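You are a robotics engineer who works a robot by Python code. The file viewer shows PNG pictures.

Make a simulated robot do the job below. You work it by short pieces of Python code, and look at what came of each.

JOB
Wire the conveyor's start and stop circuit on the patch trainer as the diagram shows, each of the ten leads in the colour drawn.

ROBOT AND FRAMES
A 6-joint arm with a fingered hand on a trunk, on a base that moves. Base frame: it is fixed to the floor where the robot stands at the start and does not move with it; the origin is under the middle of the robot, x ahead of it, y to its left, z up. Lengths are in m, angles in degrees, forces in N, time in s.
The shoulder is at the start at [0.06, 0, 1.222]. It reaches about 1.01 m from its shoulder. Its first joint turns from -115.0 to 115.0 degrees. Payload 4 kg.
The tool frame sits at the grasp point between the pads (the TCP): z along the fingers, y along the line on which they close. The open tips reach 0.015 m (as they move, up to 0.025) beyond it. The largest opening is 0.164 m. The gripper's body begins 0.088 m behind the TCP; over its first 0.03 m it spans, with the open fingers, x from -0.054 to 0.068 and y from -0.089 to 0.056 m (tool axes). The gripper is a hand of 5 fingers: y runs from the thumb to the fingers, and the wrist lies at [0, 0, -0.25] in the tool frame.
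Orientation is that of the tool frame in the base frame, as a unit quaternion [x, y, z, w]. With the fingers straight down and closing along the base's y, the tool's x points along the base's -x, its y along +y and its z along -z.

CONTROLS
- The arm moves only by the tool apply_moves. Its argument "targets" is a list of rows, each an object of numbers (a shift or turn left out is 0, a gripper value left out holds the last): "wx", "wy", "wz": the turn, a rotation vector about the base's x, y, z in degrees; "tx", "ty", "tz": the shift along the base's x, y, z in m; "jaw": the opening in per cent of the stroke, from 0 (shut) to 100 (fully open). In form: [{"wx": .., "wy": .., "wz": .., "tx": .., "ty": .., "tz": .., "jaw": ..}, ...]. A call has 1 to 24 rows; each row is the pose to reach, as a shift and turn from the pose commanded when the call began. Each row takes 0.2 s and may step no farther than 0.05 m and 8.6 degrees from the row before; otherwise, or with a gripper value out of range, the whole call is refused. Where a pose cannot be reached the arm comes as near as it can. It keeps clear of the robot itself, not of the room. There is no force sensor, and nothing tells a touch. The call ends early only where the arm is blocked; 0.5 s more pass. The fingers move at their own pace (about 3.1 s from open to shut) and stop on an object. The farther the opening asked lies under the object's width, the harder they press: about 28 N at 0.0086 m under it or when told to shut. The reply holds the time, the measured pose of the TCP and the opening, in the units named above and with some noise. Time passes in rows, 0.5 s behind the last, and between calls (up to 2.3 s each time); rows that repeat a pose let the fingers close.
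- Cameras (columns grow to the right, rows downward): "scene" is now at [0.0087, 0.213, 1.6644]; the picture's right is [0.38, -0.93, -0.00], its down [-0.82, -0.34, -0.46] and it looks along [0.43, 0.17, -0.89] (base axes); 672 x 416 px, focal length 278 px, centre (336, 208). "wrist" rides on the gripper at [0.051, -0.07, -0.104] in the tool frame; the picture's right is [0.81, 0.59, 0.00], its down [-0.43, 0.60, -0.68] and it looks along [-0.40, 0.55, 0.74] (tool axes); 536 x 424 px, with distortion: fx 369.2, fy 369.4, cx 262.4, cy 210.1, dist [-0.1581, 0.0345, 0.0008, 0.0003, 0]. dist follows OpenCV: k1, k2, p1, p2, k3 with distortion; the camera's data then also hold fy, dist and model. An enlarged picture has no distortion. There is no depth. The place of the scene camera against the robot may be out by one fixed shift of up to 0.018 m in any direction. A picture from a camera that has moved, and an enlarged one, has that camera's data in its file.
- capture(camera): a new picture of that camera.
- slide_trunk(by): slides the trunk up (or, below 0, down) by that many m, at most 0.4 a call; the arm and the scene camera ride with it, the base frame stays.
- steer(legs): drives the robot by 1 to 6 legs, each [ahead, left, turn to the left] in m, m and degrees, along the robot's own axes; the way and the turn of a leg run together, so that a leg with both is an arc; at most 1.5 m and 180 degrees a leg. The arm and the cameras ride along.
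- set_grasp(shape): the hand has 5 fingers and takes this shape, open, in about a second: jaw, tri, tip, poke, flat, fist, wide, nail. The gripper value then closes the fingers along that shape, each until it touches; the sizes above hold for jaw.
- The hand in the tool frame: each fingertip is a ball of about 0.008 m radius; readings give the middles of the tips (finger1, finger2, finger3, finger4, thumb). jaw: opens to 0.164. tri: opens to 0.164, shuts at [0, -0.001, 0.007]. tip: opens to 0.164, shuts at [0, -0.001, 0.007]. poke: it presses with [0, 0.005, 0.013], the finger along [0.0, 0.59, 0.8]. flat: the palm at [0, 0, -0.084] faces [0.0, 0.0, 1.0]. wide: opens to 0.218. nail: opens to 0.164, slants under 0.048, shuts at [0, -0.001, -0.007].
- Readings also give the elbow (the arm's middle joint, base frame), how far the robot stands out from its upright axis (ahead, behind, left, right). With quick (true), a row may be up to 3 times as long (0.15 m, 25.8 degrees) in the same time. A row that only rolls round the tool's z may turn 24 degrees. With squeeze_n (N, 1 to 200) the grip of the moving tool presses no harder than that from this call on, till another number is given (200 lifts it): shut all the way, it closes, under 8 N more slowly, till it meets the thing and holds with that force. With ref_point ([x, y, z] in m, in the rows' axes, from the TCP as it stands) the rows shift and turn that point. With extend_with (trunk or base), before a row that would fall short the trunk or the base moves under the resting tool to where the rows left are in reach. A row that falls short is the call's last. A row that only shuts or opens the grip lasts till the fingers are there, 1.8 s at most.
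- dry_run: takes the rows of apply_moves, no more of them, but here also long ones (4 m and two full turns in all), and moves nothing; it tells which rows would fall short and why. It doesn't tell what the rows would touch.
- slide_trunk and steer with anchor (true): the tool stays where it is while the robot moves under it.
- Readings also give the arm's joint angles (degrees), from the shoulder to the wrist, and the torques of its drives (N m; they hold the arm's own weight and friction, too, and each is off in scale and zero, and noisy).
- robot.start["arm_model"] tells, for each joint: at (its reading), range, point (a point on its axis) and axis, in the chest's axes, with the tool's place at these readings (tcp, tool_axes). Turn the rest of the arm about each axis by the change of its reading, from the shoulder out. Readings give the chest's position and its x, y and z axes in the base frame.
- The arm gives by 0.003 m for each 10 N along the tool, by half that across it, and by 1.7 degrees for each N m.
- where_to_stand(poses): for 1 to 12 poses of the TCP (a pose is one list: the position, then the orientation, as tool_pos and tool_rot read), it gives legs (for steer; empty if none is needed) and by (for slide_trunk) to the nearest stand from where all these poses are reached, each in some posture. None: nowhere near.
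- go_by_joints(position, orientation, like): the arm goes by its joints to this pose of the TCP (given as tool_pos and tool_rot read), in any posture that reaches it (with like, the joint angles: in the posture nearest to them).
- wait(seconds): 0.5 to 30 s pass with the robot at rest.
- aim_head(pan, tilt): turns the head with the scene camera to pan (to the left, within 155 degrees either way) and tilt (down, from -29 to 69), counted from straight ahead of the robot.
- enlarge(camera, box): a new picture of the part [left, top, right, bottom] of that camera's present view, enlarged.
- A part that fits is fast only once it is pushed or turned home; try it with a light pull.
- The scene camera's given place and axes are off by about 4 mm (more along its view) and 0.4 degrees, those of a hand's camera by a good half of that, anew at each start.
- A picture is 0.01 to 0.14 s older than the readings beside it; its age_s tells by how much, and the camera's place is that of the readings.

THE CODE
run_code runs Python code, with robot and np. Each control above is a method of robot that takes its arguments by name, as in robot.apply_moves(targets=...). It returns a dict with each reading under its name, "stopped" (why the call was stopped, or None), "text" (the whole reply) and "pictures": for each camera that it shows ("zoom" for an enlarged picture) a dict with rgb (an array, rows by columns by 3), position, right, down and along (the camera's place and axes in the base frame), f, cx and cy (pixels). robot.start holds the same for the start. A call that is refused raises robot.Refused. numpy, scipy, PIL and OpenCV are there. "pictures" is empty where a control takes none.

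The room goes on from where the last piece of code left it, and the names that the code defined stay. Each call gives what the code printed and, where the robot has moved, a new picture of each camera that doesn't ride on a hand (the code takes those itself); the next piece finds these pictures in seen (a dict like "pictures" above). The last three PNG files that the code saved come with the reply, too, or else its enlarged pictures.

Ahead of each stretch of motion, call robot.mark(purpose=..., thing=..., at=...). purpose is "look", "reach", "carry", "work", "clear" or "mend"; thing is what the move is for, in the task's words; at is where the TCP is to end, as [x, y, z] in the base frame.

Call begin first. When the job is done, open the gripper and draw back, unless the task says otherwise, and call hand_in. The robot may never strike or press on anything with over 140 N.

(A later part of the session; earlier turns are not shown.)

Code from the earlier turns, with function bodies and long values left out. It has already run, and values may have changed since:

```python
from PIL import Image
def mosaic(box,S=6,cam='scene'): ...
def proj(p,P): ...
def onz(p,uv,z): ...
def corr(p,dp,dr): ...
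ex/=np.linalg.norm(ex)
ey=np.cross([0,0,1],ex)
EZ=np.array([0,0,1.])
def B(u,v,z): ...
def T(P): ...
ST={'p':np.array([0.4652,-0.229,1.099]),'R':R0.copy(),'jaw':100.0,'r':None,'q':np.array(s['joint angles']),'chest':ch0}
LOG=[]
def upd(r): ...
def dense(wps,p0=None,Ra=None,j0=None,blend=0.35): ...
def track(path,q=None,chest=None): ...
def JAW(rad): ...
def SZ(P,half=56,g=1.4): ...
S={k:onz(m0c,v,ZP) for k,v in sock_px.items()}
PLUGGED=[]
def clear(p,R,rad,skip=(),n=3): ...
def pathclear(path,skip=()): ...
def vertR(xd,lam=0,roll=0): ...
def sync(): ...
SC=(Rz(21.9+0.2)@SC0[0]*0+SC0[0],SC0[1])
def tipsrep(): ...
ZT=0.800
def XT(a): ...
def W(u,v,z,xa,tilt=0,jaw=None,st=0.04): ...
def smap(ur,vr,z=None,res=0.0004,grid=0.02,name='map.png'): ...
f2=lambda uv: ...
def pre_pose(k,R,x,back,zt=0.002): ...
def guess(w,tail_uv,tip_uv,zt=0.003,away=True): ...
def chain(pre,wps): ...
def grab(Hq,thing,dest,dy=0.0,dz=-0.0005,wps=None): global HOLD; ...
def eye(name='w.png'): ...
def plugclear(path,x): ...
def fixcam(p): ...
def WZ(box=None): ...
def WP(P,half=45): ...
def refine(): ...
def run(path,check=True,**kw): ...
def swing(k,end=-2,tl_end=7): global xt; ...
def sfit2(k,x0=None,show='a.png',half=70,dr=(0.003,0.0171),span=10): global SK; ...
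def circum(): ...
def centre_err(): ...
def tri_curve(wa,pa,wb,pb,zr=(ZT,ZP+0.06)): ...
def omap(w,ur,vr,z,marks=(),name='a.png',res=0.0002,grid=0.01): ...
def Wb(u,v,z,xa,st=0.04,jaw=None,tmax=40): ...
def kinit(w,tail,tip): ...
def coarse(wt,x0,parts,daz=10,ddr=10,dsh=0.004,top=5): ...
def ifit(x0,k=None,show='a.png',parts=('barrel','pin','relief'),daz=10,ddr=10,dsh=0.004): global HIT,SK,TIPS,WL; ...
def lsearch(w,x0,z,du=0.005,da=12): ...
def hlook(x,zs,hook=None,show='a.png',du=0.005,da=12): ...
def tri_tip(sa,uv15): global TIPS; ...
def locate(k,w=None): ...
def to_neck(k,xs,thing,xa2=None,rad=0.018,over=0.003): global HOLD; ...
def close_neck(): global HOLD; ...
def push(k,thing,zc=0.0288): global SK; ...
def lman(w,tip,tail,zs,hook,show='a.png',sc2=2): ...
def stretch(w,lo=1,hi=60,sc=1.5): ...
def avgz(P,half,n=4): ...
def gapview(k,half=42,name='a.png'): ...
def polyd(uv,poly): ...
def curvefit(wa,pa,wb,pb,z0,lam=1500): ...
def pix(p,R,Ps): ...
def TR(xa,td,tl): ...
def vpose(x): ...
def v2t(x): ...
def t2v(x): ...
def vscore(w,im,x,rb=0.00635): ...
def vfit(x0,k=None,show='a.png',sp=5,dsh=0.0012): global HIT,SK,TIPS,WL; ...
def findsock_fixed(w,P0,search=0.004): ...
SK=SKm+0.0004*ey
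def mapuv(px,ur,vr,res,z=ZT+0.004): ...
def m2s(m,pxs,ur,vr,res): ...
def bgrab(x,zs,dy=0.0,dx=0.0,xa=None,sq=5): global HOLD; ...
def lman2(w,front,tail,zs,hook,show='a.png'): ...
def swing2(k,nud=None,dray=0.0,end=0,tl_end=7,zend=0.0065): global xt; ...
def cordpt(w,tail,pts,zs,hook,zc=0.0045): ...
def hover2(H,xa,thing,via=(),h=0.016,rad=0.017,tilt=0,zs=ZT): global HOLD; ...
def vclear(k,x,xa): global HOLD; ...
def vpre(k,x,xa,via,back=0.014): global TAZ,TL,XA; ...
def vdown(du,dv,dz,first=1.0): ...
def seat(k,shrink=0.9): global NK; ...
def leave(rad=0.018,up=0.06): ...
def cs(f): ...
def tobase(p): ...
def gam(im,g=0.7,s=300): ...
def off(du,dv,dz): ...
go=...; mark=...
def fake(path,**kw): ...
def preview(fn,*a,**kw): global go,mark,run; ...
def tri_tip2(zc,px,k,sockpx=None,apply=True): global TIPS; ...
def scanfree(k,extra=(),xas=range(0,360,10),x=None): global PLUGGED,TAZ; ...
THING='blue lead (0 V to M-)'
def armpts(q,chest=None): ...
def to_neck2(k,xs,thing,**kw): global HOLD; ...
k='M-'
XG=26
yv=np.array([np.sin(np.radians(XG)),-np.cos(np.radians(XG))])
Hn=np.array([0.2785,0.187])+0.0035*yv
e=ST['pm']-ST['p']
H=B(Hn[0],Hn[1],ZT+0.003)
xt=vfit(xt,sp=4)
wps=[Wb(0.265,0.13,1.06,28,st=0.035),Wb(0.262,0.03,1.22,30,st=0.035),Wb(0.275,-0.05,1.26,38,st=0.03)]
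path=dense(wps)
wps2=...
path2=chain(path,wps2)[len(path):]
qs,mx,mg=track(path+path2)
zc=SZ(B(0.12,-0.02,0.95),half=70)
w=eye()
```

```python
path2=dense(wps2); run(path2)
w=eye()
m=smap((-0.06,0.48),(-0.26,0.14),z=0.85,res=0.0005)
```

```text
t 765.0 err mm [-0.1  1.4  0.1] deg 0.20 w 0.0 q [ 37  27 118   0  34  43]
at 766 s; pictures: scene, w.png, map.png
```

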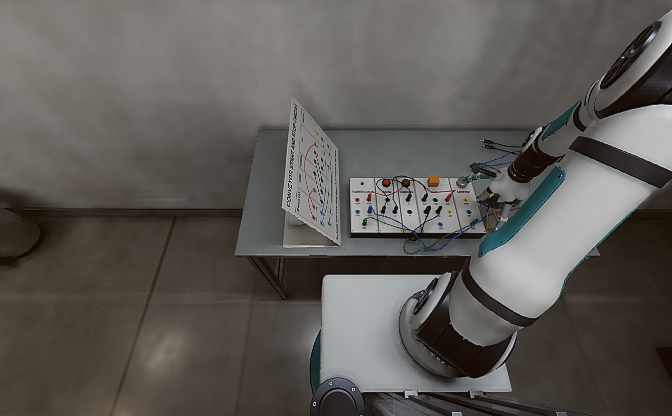

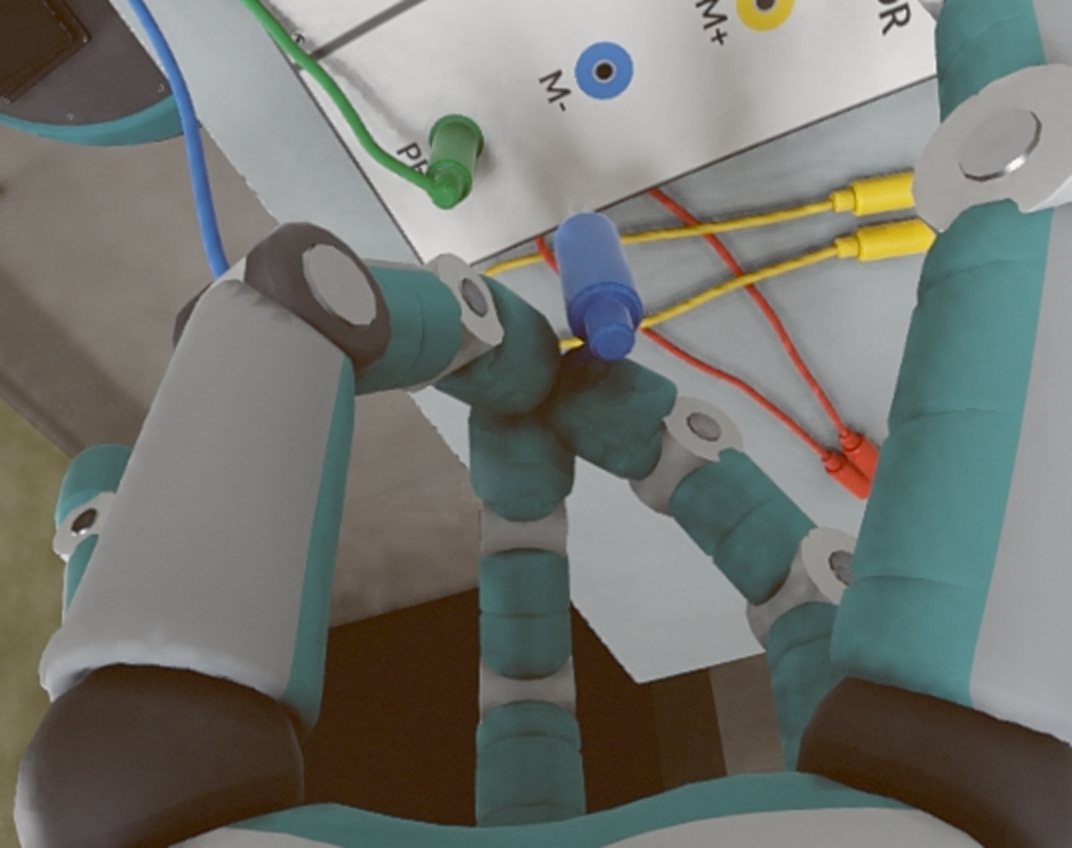

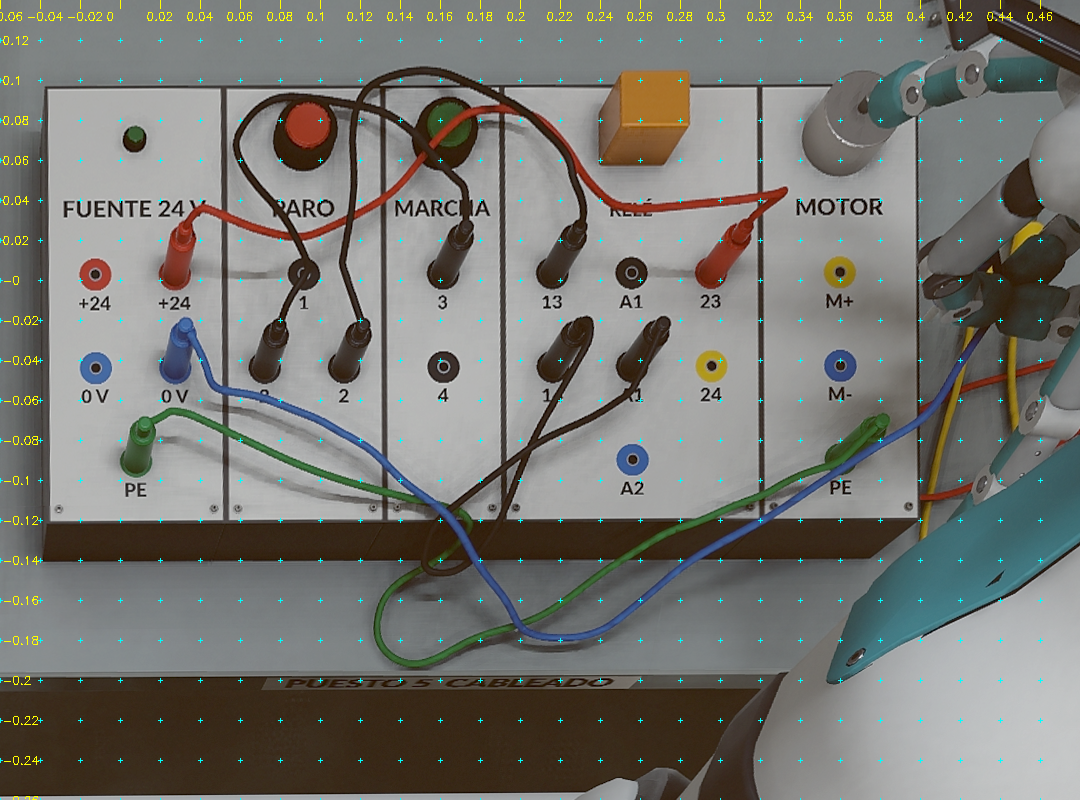

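```python
xt=vfit(guess(w,f2((613,343)),f2((580,210)),-0.010,True),sp=8); xt=vfit(xt,sp=4)
for xa in (92,96,100,104,108): print(xa,vclear(k,xt,xa))
XA=100; TL=0; TAZ=float(np.degrees(np.arctan2(xt[1],xt[0]))); R1=vertR(XT(XA))
x_=xt.copy(); x_[3]=90
P1=pre_pose(k,R1,x_,0.0)+EZ*0.007; print(np.round(T(P1),4))
path=dense([(P1+EZ*0.028,R1,None,0.015),(P1,R1,None,0.01)]); print(len(path),track(path)[1:],pathclear(path),plugclear(path,xt))
mark('carry',THING,P1); run(path)
```

```text
tail [ 20.4  -8.5 -12.3] droop,az [ 85.3 155.6] sc 1.28 lean 4.6 dir -55
tail [ 20.4  -8.4 -12.2] droop,az [ 85.2 157.2] sc 1.27 lean 4.7 dir -56
92 ((0.0137, 'motor', 'tip-18', 3), 32)
96 ((0.015, 'plug PER', 'f270', 0), 32)
100 ((0.0145, 'plug PER', 'f270', 0), 33)
104 ((0.0139, 'plug PER', 'f270', 0), 33)
108 ((0.0108, 'plug 23', 'f-18', 0), 33)
[ 0.3748 -0.058   0.8933]
5 (np.float64(2.6198642172891162), np.float64(29.735041077967452)) [((0.0143, 'plug PER', 'tip270'), 4), ((0.0178, 'plug PER', 'tip270'), 3)] [(0.0072, 'box', 4), (0.0169, 'box', 3)]
t 767.8 err mm [0.1 0.9 0.2] deg 0.15 w 0.0 q [ 36  36 116   0  28  44]
at 768 s; pictures: scene, a.png
```

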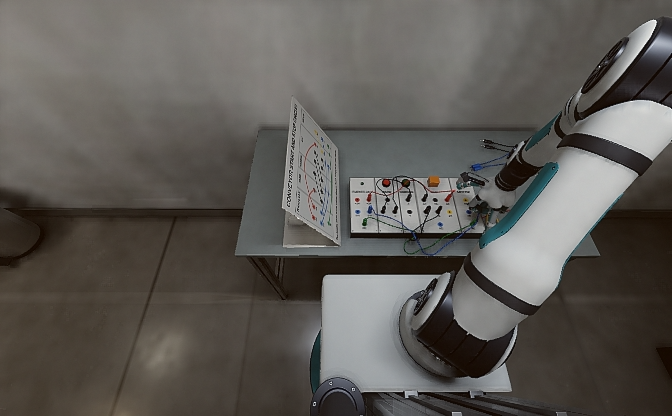

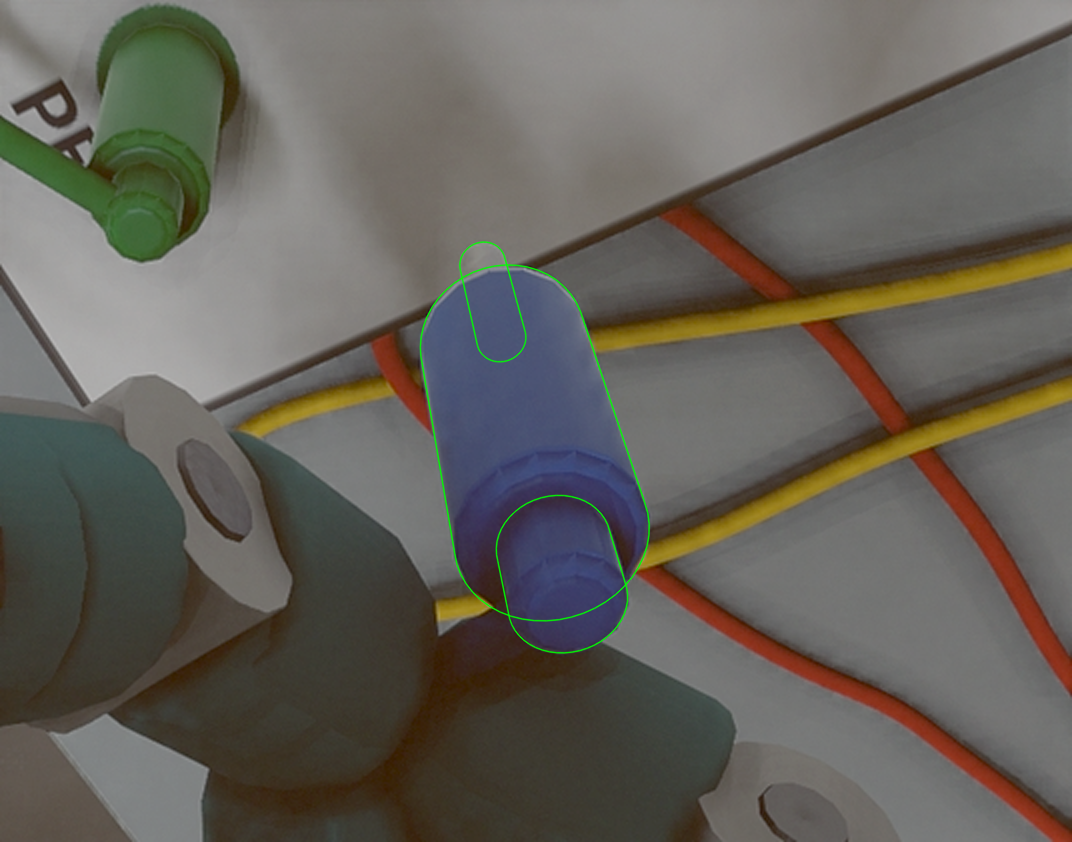

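```python
xt=vfit(xt,k,sp=5); xt=vfit(xt,k,sp=3)
zc=SZ(S[k]+np.array([0,0,0.02]),half=24); Image.fromarray(gam(zc['rgb'])).save('b.png')
w=eye()
```

```text
tail [ 20.5  -8.8 -13.2] droop,az [  88.1 -119.2] sc 1.33 lean 1.8 dir -144
 sock off [-1.2 -0.8] r 8.08 ok 0.56 | tip-sock [-0.4  0.7 10.2] ray hit-sock [ 3.7 -0.4] tcp-sock [ 13.1 -17.   48.9]
tail [ 20.5  -8.8 -13.2] droop,az [  88.2 -119.3] sc 1.34 lean 1.7 dir -144
 sock off [-1.2 -0.8] r 8.09 ok 0.54 | tip-sock [-0.4  0.7 10.1] ray hit-sock [ 3.7 -0.4] tcp-sock [ 13.1 -17.   48.9]
at 768 s; pictures: a.png, b.png, w.png
```

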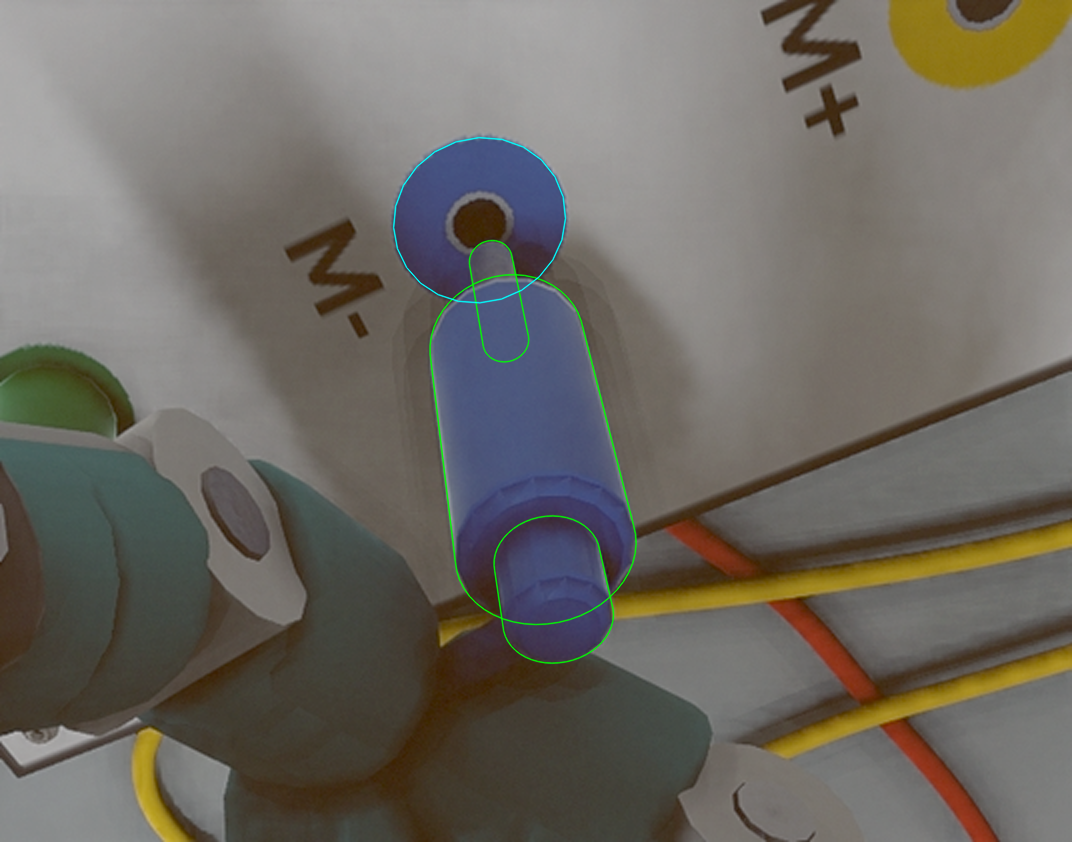

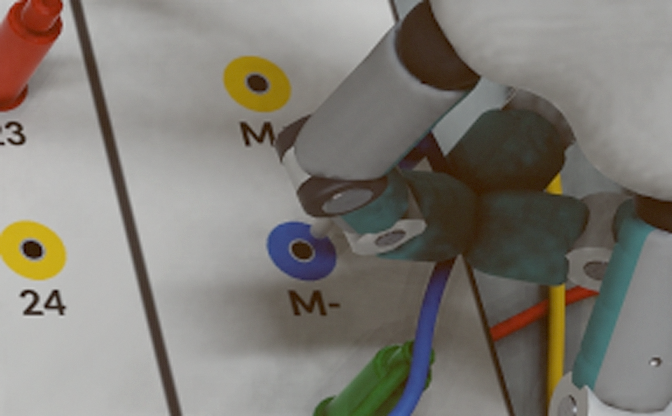

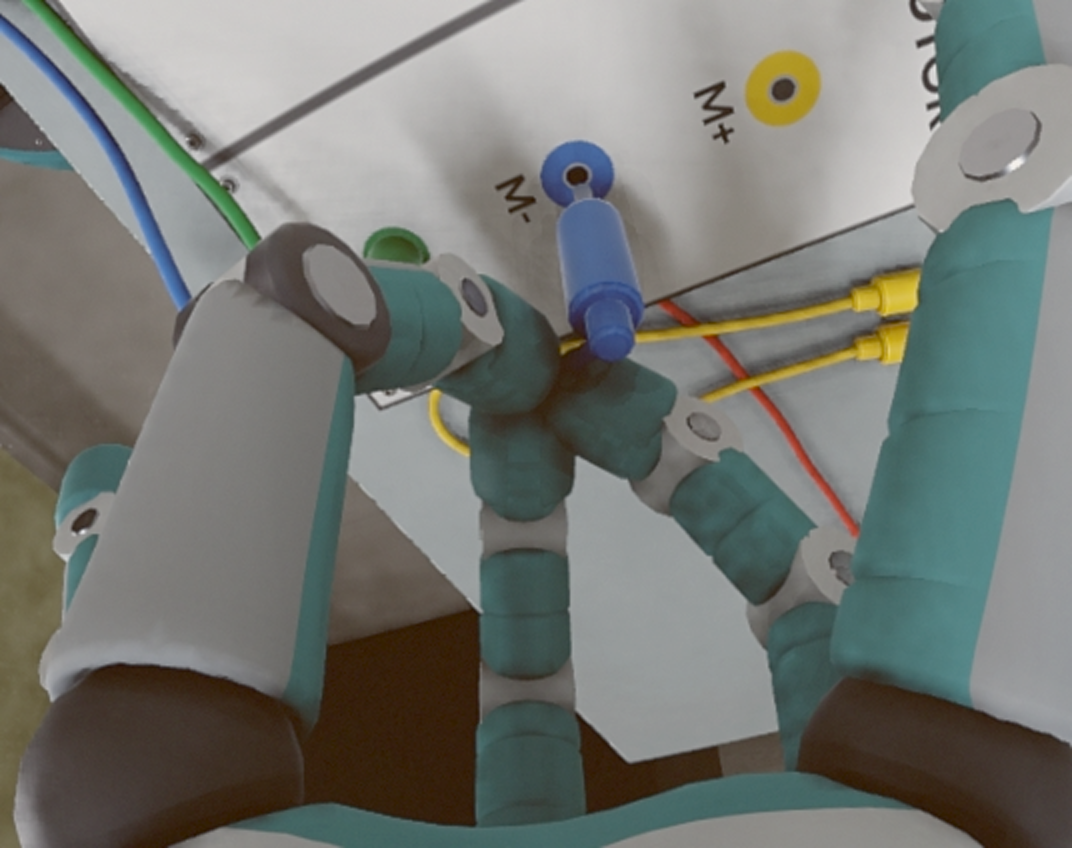

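```python
tri_tip2(zc,(319,231),k,(301,249))
d=(T(TIPS)-T(SK))*1000; print(d)
p=ST['p'].copy(); R=ST['R']
wps=[(p+(ex*(-d[0])+ey*(-d[1])-EZ*(d[2]-4))*0.001,R,None,0.003),(p+(ex*(-d[0])+ey*(-d[1])-EZ*(d[2]+3.0))*0.001,R,None,0.0025)]
mark('work',THING,wps[-1][0]); go(wps)
xs=sfit2(k,dr=(0.001,0.012))
zc=SZ(S[k]+np.array([0,-0.02,0.02]),half=30); Image.fromarray(gam(zc['rgb'])).save('b.png')
w=eye()
```

```text
scene [1.  0.4 8.2] wrist [0.6 0.4 8. ] dray mm 2.4
[0.6115 0.4441 8.0167]
t 769.2 err mm [ 0.7  2.  -0.5] deg 0.22 w 0.0 q [ 36  38 115   0  27  44]
depth 1.1 lean [-0.6 -1.7] sc 1.28 r 8.10 ok 0.50 | rear-sock [ 0.5  1.4 44.9] tcp-sock [ 13.1 -16.7  37.2] neck in tool [ 20.2  -9.2 -11.3]
at 769 s; pictures: scene, a.png, b.png, w.png
```

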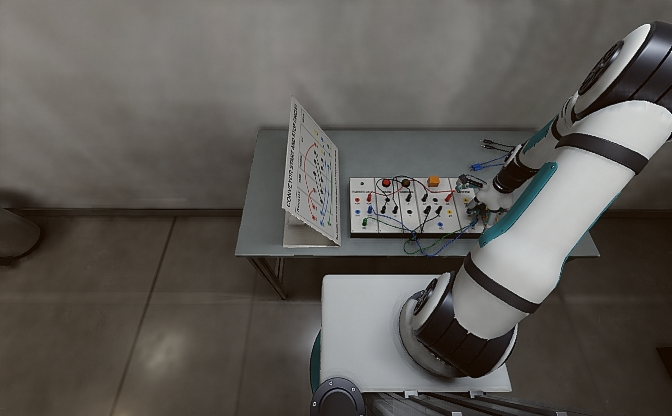

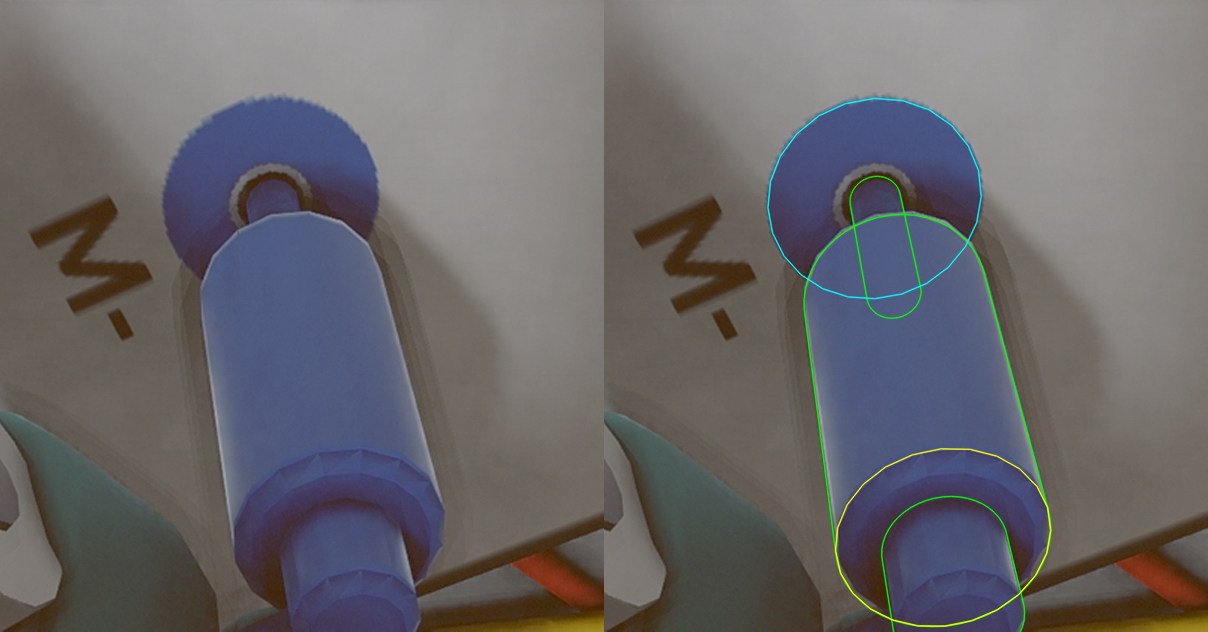

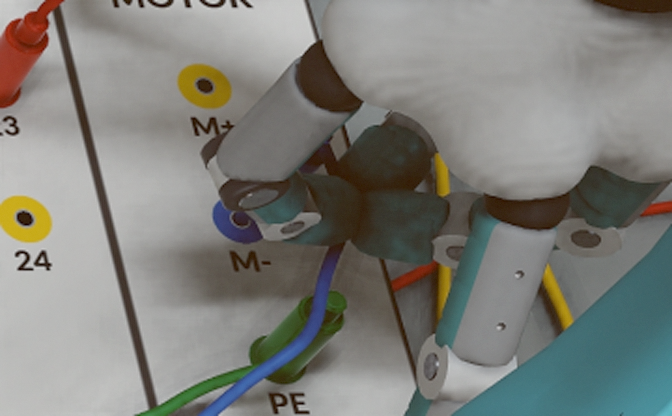

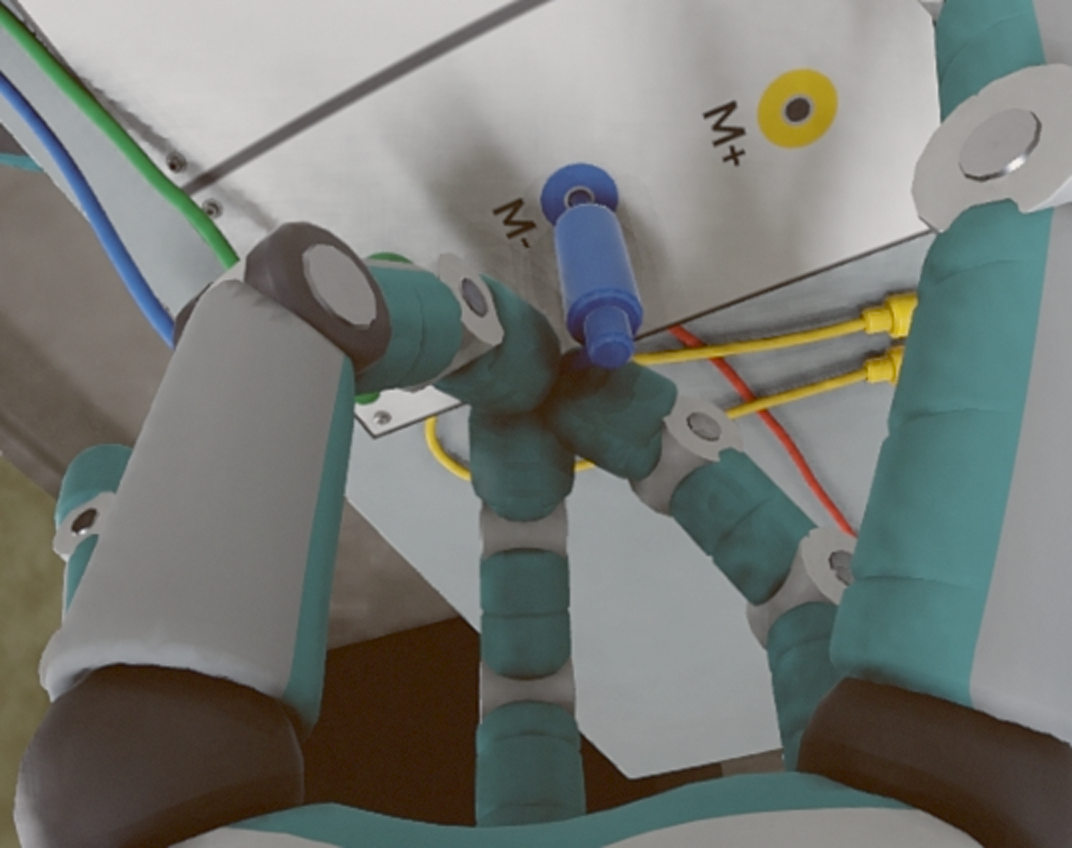

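```python
def to_neck2(k,xs,thing,**kw):
    pth=preview(to_neck,k,xs,thing,over=-0.001,**kw)
    p0=ST['p'].copy(); pe=pth[-1][0].copy(); n=len(pth)
    pe[2]=min(pe[2],SK[2]+0.0478+(p0[2]-ST['pm'][2]))
    up=pe[2]>p0[2]
    out=[(p0,ST['R'],pth[0][2])]
    for f_,g_,i in zip((0.04,0.3,0.68,1.0),(0.5,0.9,1,1) if up else (0.04,0.3,0.68,1),(0,n//3,2*n//3,n-1)):
        q_=p0+(pe-p0)*f_; q_[2]=p0[2]+(pe[2]-p0[2])*g_
        out.append((q_,pth[i][1],pth[i][2]))
    print([np.round((T(e[0])-T(SK))*1000,1).tolist() for e in out], pathclear(out,skip=('bench',)))
    return out
pth=to_neck2(k,xs,THING)
mark('reach',THING,pth[-1][0]); run(pth); HOLD=False
xs=sfit2(k,dr=(0.002,0.006))
w=eye()
```

```text
[[12.4, -18.7, 37.7], [11.9, -18.1, 43.0], [8.7, -13.9, 47.2], [3.9, -7.9, 48.3], [-0.1, -2.8, 48.3]] [((0.011, 'plug PER', 'tip270'), 0), ((0.0126, 'plug PER', 'tip270'), 1)]
t 771.3 err mm [-1.4  1.4 -1.8] deg 0.26 w 0.0204 q [ 34  37 115   0  28  46]
depth 3.9 lean [ 4.4 -3.7] sc 1.41 r 8.06 ok 0.67 | rear-sock [-3.4  2.9 41.9] tcp-sock [-0.  -2.  46.5] neck in tool [ 5.7 -2.7  1. ]
at 771 s; pictures: scene, a.png, w.png
```

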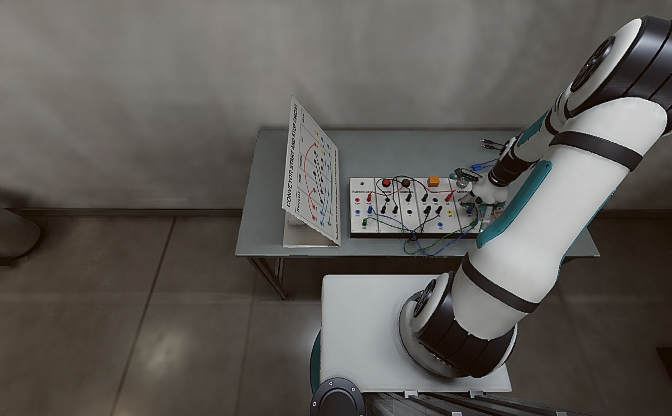

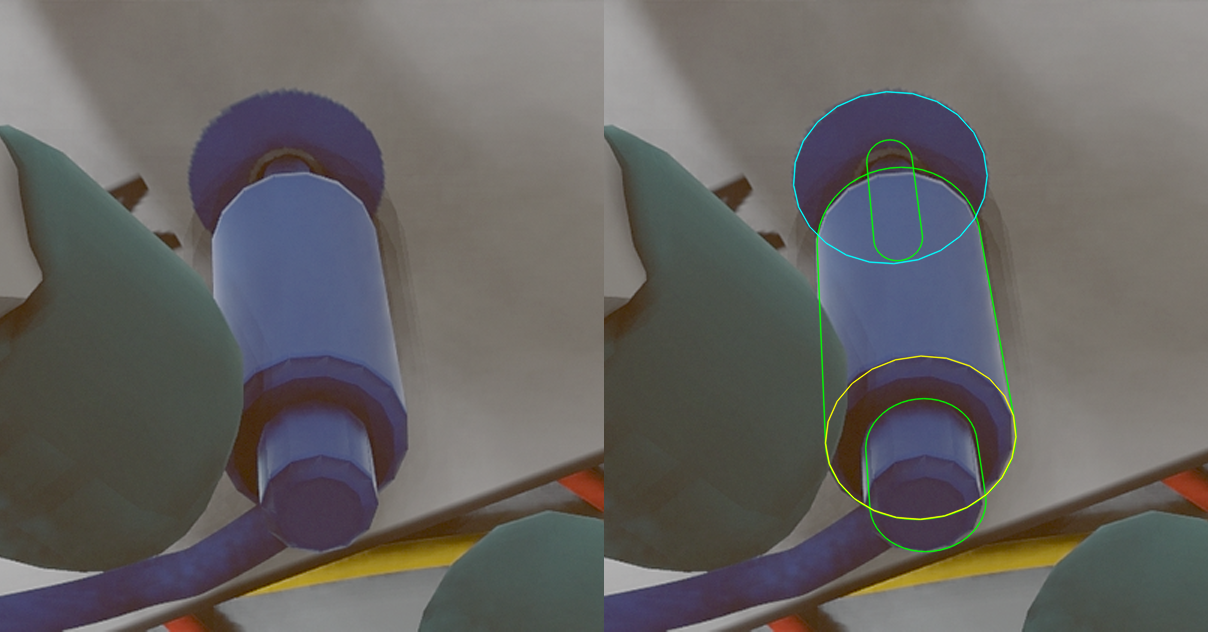

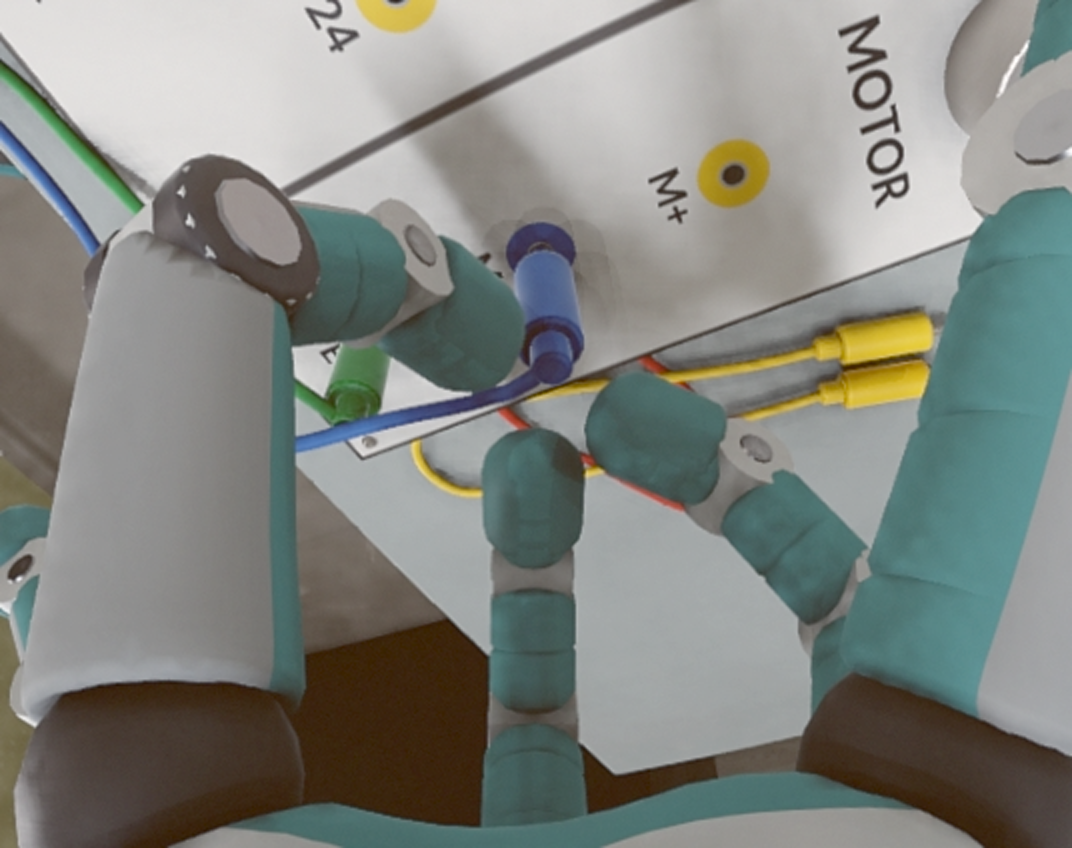

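```python
ok=seat(k); print(ok)
```

```text
t 773.3 err mm [1.4 1.1 0.2] deg 0.14 w 0.0 q [ 33  37 114   0  29  47]
cup [1.2 1.2] r 8.3 z -6.0 off socket [0.4 4. ] height 46.9
cup [1.2 1.2] r 8.3 z -6.0 off socket [-1.2  4.1] height 46.9
t 775.0 err mm [1.7 1.9 6.9] deg 0.51 w 0.0 q [ 34  38 114   0  27  46]
cup [1.2 1.2] r 8.3 z -6.0 off socket [0.3 0.8] height 35.7
[-1.1  0.2  0. ] 0.008170509649731265 0.625
True
at 775 s; pictures: scene, a.png
```

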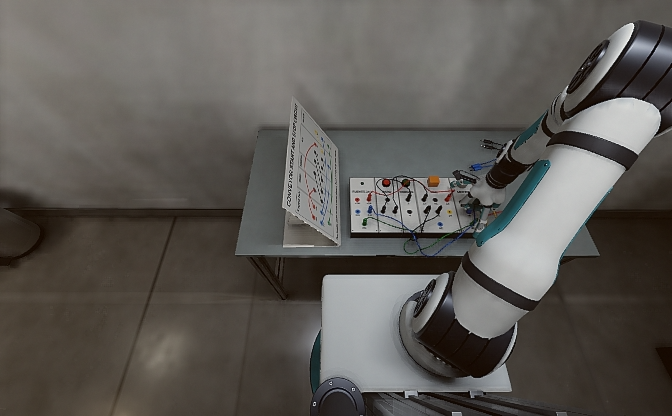

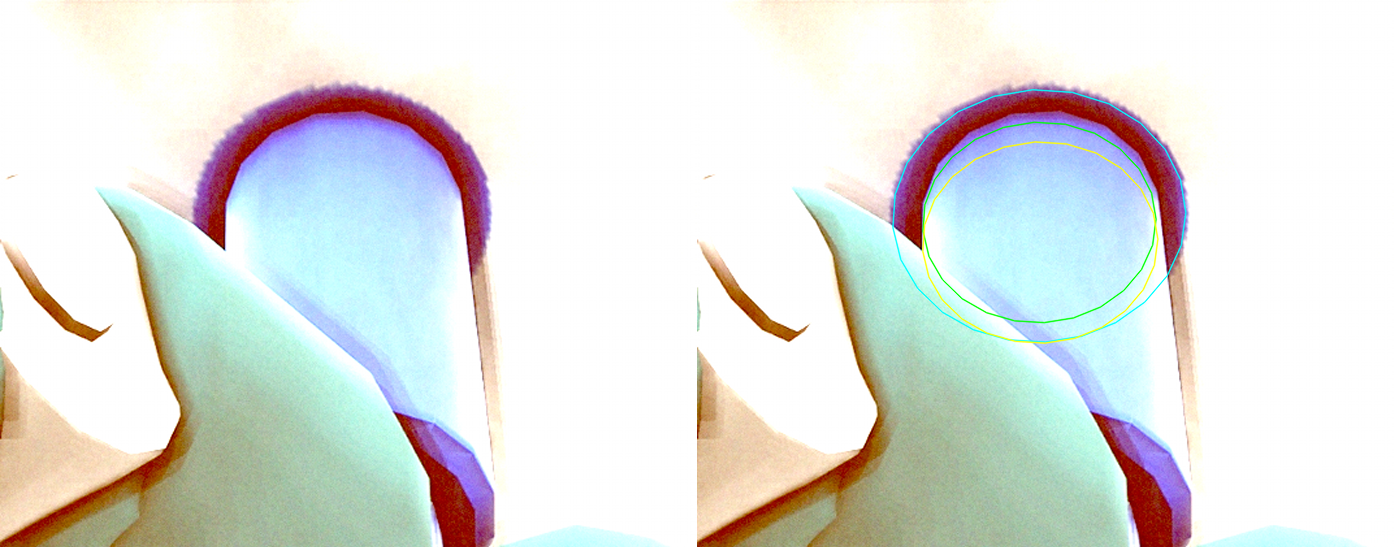

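```python
PLUGGED.append(k); HOLD=False; print(PLUGGED)
def neckfree(k,extra=()):
    old=list(PLUGGED); PLUGGED.extend([e for e in extra if e not in PLUGGED]); out=[]
    try:
        for xa in range(0,360,5):
            R=vertR(XT(xa))
            c1=clear(S[k]+EZ*0.046,R,0.018,skip=('plug '+k,))[0]; c2=clear(S[k]+EZ*0.034,R,0.009,skip=('plug '+k,))[0]
            c=min(c1,c2); out.append((xa,round(c[0]*1000,1)))
    finally: PLUGGED[:]=old
    print('neck',k,extra,[(a,c) for a,c in out if c>=3])
scanfree('A1T',xas=range(0,360,5)); scanfree('A1T',('24','M+'),xas=range(0,360,5))
neckfree('A1T'); neckfree('A1T',('24','M+'))
scanfree('24'); scanfree('24',('A1T',)); scanfree('M+',('24',)); scanfree('M+')
```

```text
['23', '+24R', 'PER', 'PEL', '14', 'A1B', '3', '2L', '13', '2R', '0VR', 'M-']
A1T () [(0, 4.6), (5, 4.9), (30, 3.7), (35, 2.7), (40, 2.3), (45, 2.1), (95, 2.5), (100, 3.9), (105, 5.5), (110, 3.2), (180, 2.1), (185, 5.0), (190, 4.9), (195, 2.4), (220, 3.8), (225, 2.0), (275, 2.7), (280, 4.0), (285, 5.0), (290, 3.1), (345, 2.9), (350, 5.7), (355, 4.9)]
A1T ('24', 'M+') [(0, 4.6), (5, 4.9), (30, 3.7), (35, 2.7), (40, 2.3), (45, 2.1), (95, 2.5), (100, 3.9), (105, 5.5), (110, 3.2), (180, 2.1), (185, 5.0), (220, 3.8), (225, 2.0), (275, 2.7), (350, 4.6), (355, 4.9)]
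neck A1T () [(0, 15.4), (5, 11.4), (10, 5.5), (20, 5.2), (25, 8.7), (30, 7.2), (35, 5.5), (40, 4.2), (45, 3.2), (65, 3.5), (70, 4.6), (75, 6.1), (80, 7.3), (85, 6.8), (90, 6.6), (95, 6.7), (100, 7.2), (105, 6.2), (110, 4.7), (115, 3.5), (135, 3.1), (140, 4.1), (145, 5.5), (150, 7.1), (155, 8.9), (160, 8.6), (165, 6.5), (185, 9.5), (190, 10.1), (195, 11.2), (200, 10.9), (205, 9.0), (210, 7.1), (215, 5.5), (220, 4.1), (225, 3.1), (245, 3.4), (250, 4.5), (255, 5.9), (260, 7.3), (265, 6.8), (270, 6.6), (275, 6.8), (280, 7.3), (285, 6.1), (290, 4.6), (295, 3.5), (330, 6.9), (335, 8.6), (340, 9.8), (345, 11.5), (350, 13.4), (355, 15.2)]
neck A1T ('24', 'M+') [(0, 15.4), (5, 11.4), (10, 5.5), (20, 5.2), (25, 8.7), (30, 7.2), (35, 5.5), (40, 4.2), (45, 3.2), (65, 3.5), (70, 4.6), (75, 6.1), (80, 7.3), (85, 6.8), (90, 6.6), (95, 6.7), (100, 7.2), (105, 6.2), (110, 4.7), (115, 3.5), (135, 3.1), (140, 4.1), (145, 5.5), (150, 7.1), (155, 8.9), (160, 8.6), (165, 6.5), (185, 9.5), (190, 7.8), (205, 6.0), (210, 7.1), (215, 5.5), (220, 4.1), (225, 3.1), (245, 3.4), (250, 4.5), (255, 5.9), (260, 7.3), (265, 6.8), (270, 6.6), (275, 6.8), (280, 7.3), (285, 6.1), (290, 4.6), (295, 3.5), (330, 6.9), (335, 6.3), (350, 7.4), (355, 14.9)]
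24 () [(0, 4.8), (10, 3.8), (30, 8.3), (40, 5.6), (100, 3.0), (110, 7.5), (120, 2.3), (180, 12.1), (190, 12.9), (200, 7.6), (210, 3.7), (220, 2.3), (260, 4.8), (270, 9.1), (280, 8.3), (290, 3.2), (330, 2.0)]
24 ('A1T',) [(0, 4.8), (10, 3.8), (30, 8.3), (40, 5.6), (120, 2.3), (180, 12.1), (190, 12.9), (200, 7.6), (210, 3.7), (220, 2.3), (260, 4.8), (270, 9.1), (280, 8.3), (290, 3.2), (330, 2.0)]
M+ ('24',) [(0, 11.8), (10, 12.8), (20, 7.5), (30, 3.7), (90, 7.5), (120, 3.0), (140, 7.5), (150, 2.0), (170, 4.1), (210, 5.5), (220, 5.6), (270, 11.2), (280, 4.3), (290, 2.6), (300, 6.8), (310, 7.9), (320, 5.0), (330, 4.3)]
M+ () [(0, 11.8), (10, 12.8), (20, 7.5), (30, 3.7), (50, 3.6), (90, 7.5), (120, 3.0), (140, 7.5), (150, 2.0), (170, 4.1), (200, 12.5), (210, 13.2), (220, 5.6), (270, 11.2), (280, 4.3), (290, 2.6), (300, 6.8), (310, 7.9), (320, 5.0), (330, 4.3)]
at 775 s; pictures: none, as the robot has not moved
```

```python
seenu=[]
for l in LOG:
    c=l.get('chest position') if isinstance(l,dict) else None
    if c is not None:
        t_=np.round(T(np.array(c))[:2],2).tolist()
        if not seenu or np.hypot(t_[0]-seenu[-1][0],t_[1]-seenu[-1][1])>0.02: seenu.append(t_)
print(seenu)
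pre=leave()
path=chain(pre,[W(0.33,0.03,1.0,110,0,JAW(0.016),0.035),W(0.24,0.2,1.02,150,0,None,0.035)])
print(len(path),track(path)[1:],pathclear(path[len(pre):],skip=('bench',)))
mark('clear',THING,path[-1][0]); run(path)
zc=robot.capture(camera='scene')['pictures']['scene']
Image.fromarray(gam(zc['rgb'],0.55,300)).resize((1344,832),Image.BICUBIC).save('b.png')
w=WZ(); Image.fromarray(gam(w['rgb'],0.8,280)).resize((1072,848),Image.BICUBIC).save('w.png')
print(ST['r']['stands out'])
```

```text
[[0.24, -0.69], [0.3, -0.49], [0.1, -0.49]]
15 (np.float64(6.788392061454104), np.float64(20.727402448148595)) [((0.0671, 'plug M-', 'tip126'), 0), ((0.0872, 'plug 23', 'tip270'), 1)]
t 778.6 err mm [-0.6  2.6 -1.8] deg 0.27 w 0.0156 q [12 46 74  0 60 18]
[0.769, 0.348, 0.308, 0.308]
at 779 s; pictures: scene, b.png, w.png
```

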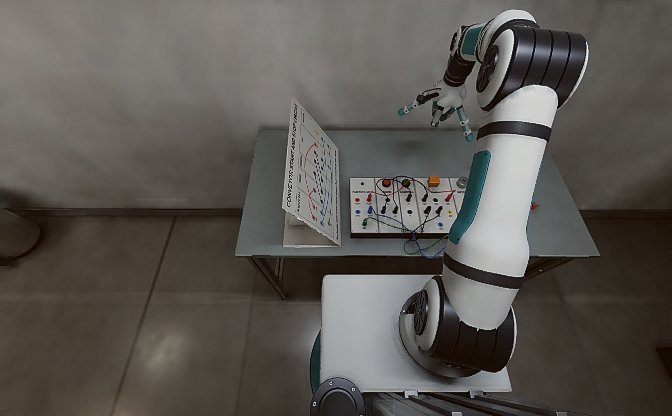

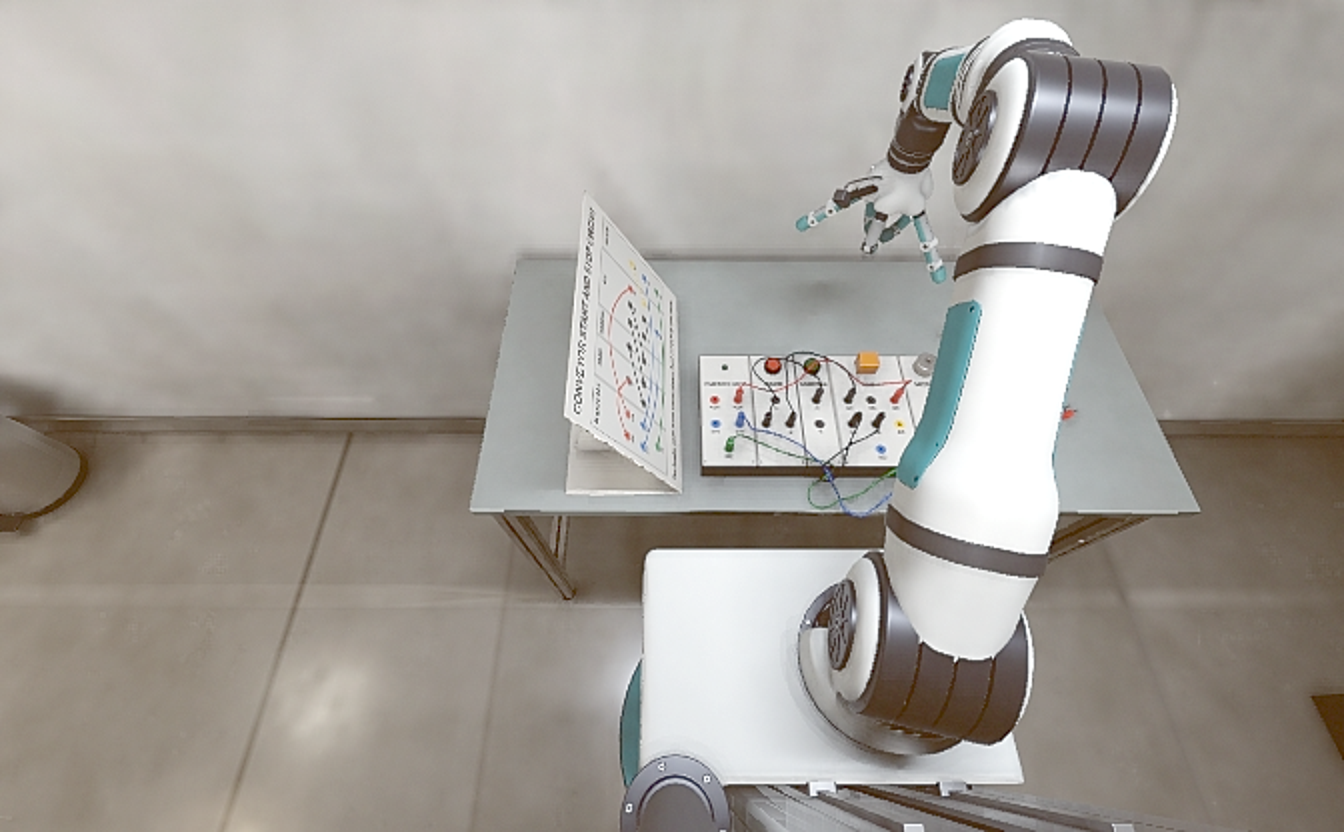

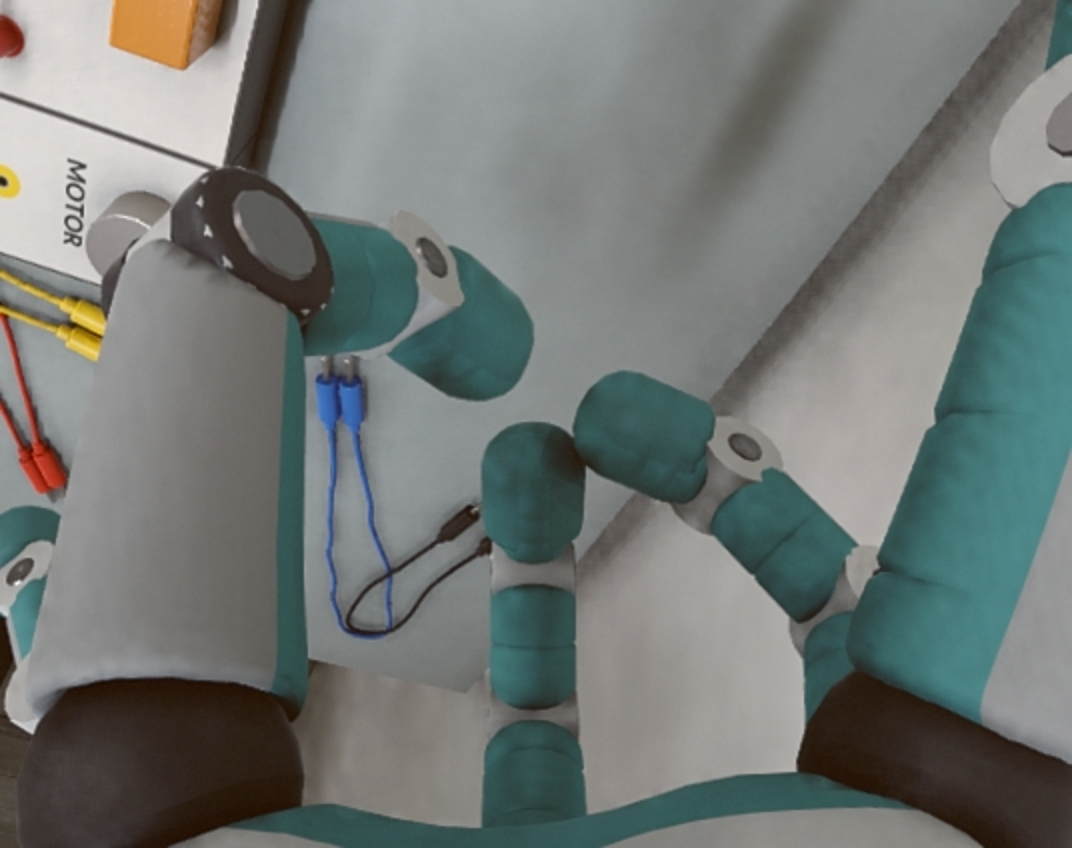

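```python
o=omap(w,(0.40,0.78),(0.1,0.38),0.805,res=0.0004,grid=0.02)
print(T(onz(zc,(657,348),0.0)))
```

```text
[ 1.6348 -0.3799  0.    ]
at 779 s; pictures: a.png
```

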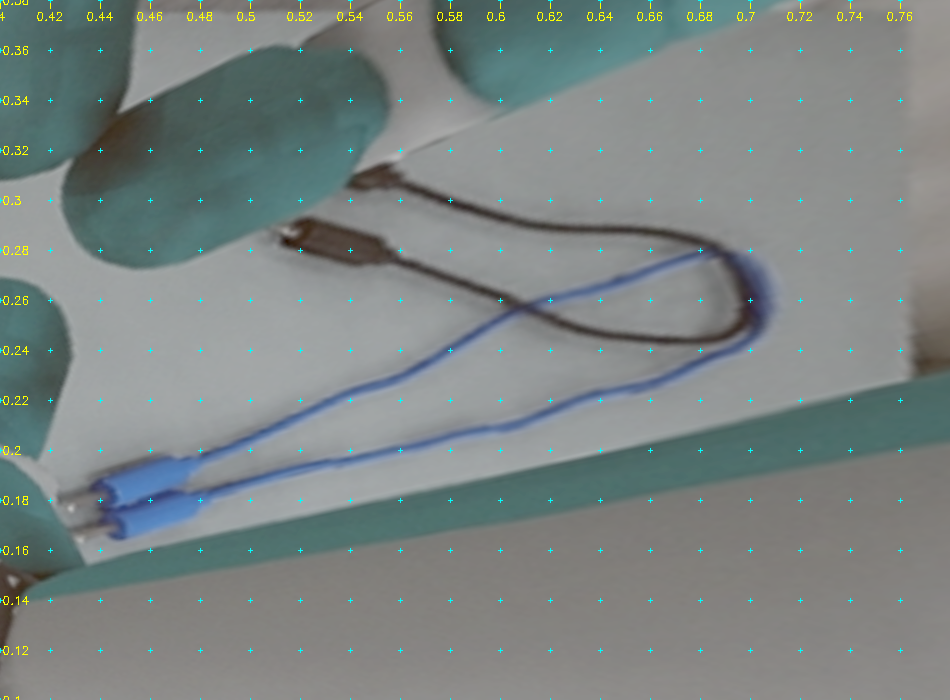

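```python
THING='black lead (4 to A1)'; k='A1T'
mark('reach',THING,B(0.581,0.269,0.803))
r=robot.steer(legs=[[0,-0.30,0]]); upd(r); sync(); print(r['stopped'], T(ST['chest'][0]), T(ST['p']), r['robot x, y, heading'])
zc=robot.capture(camera='scene')['pictures']['scene']
print(proj(corr(zc,SC[:3],SC[3:]) if False else zc,S['+24L']),proj(zc,S['M+']),proj(zc,S['A2']))
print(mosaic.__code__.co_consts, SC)
Image.fromarray(gam(zc['rgb'],0.7,300)).resize((1344,832),Image.BICUBIC).save('b.png')
```

```text
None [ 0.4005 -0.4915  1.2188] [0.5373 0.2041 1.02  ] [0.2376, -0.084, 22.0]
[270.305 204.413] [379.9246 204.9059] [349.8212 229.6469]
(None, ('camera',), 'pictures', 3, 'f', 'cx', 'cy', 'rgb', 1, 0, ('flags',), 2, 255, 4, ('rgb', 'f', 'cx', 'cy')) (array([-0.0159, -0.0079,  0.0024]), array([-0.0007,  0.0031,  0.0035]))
at 781 s; pictures: scene, b.png
```

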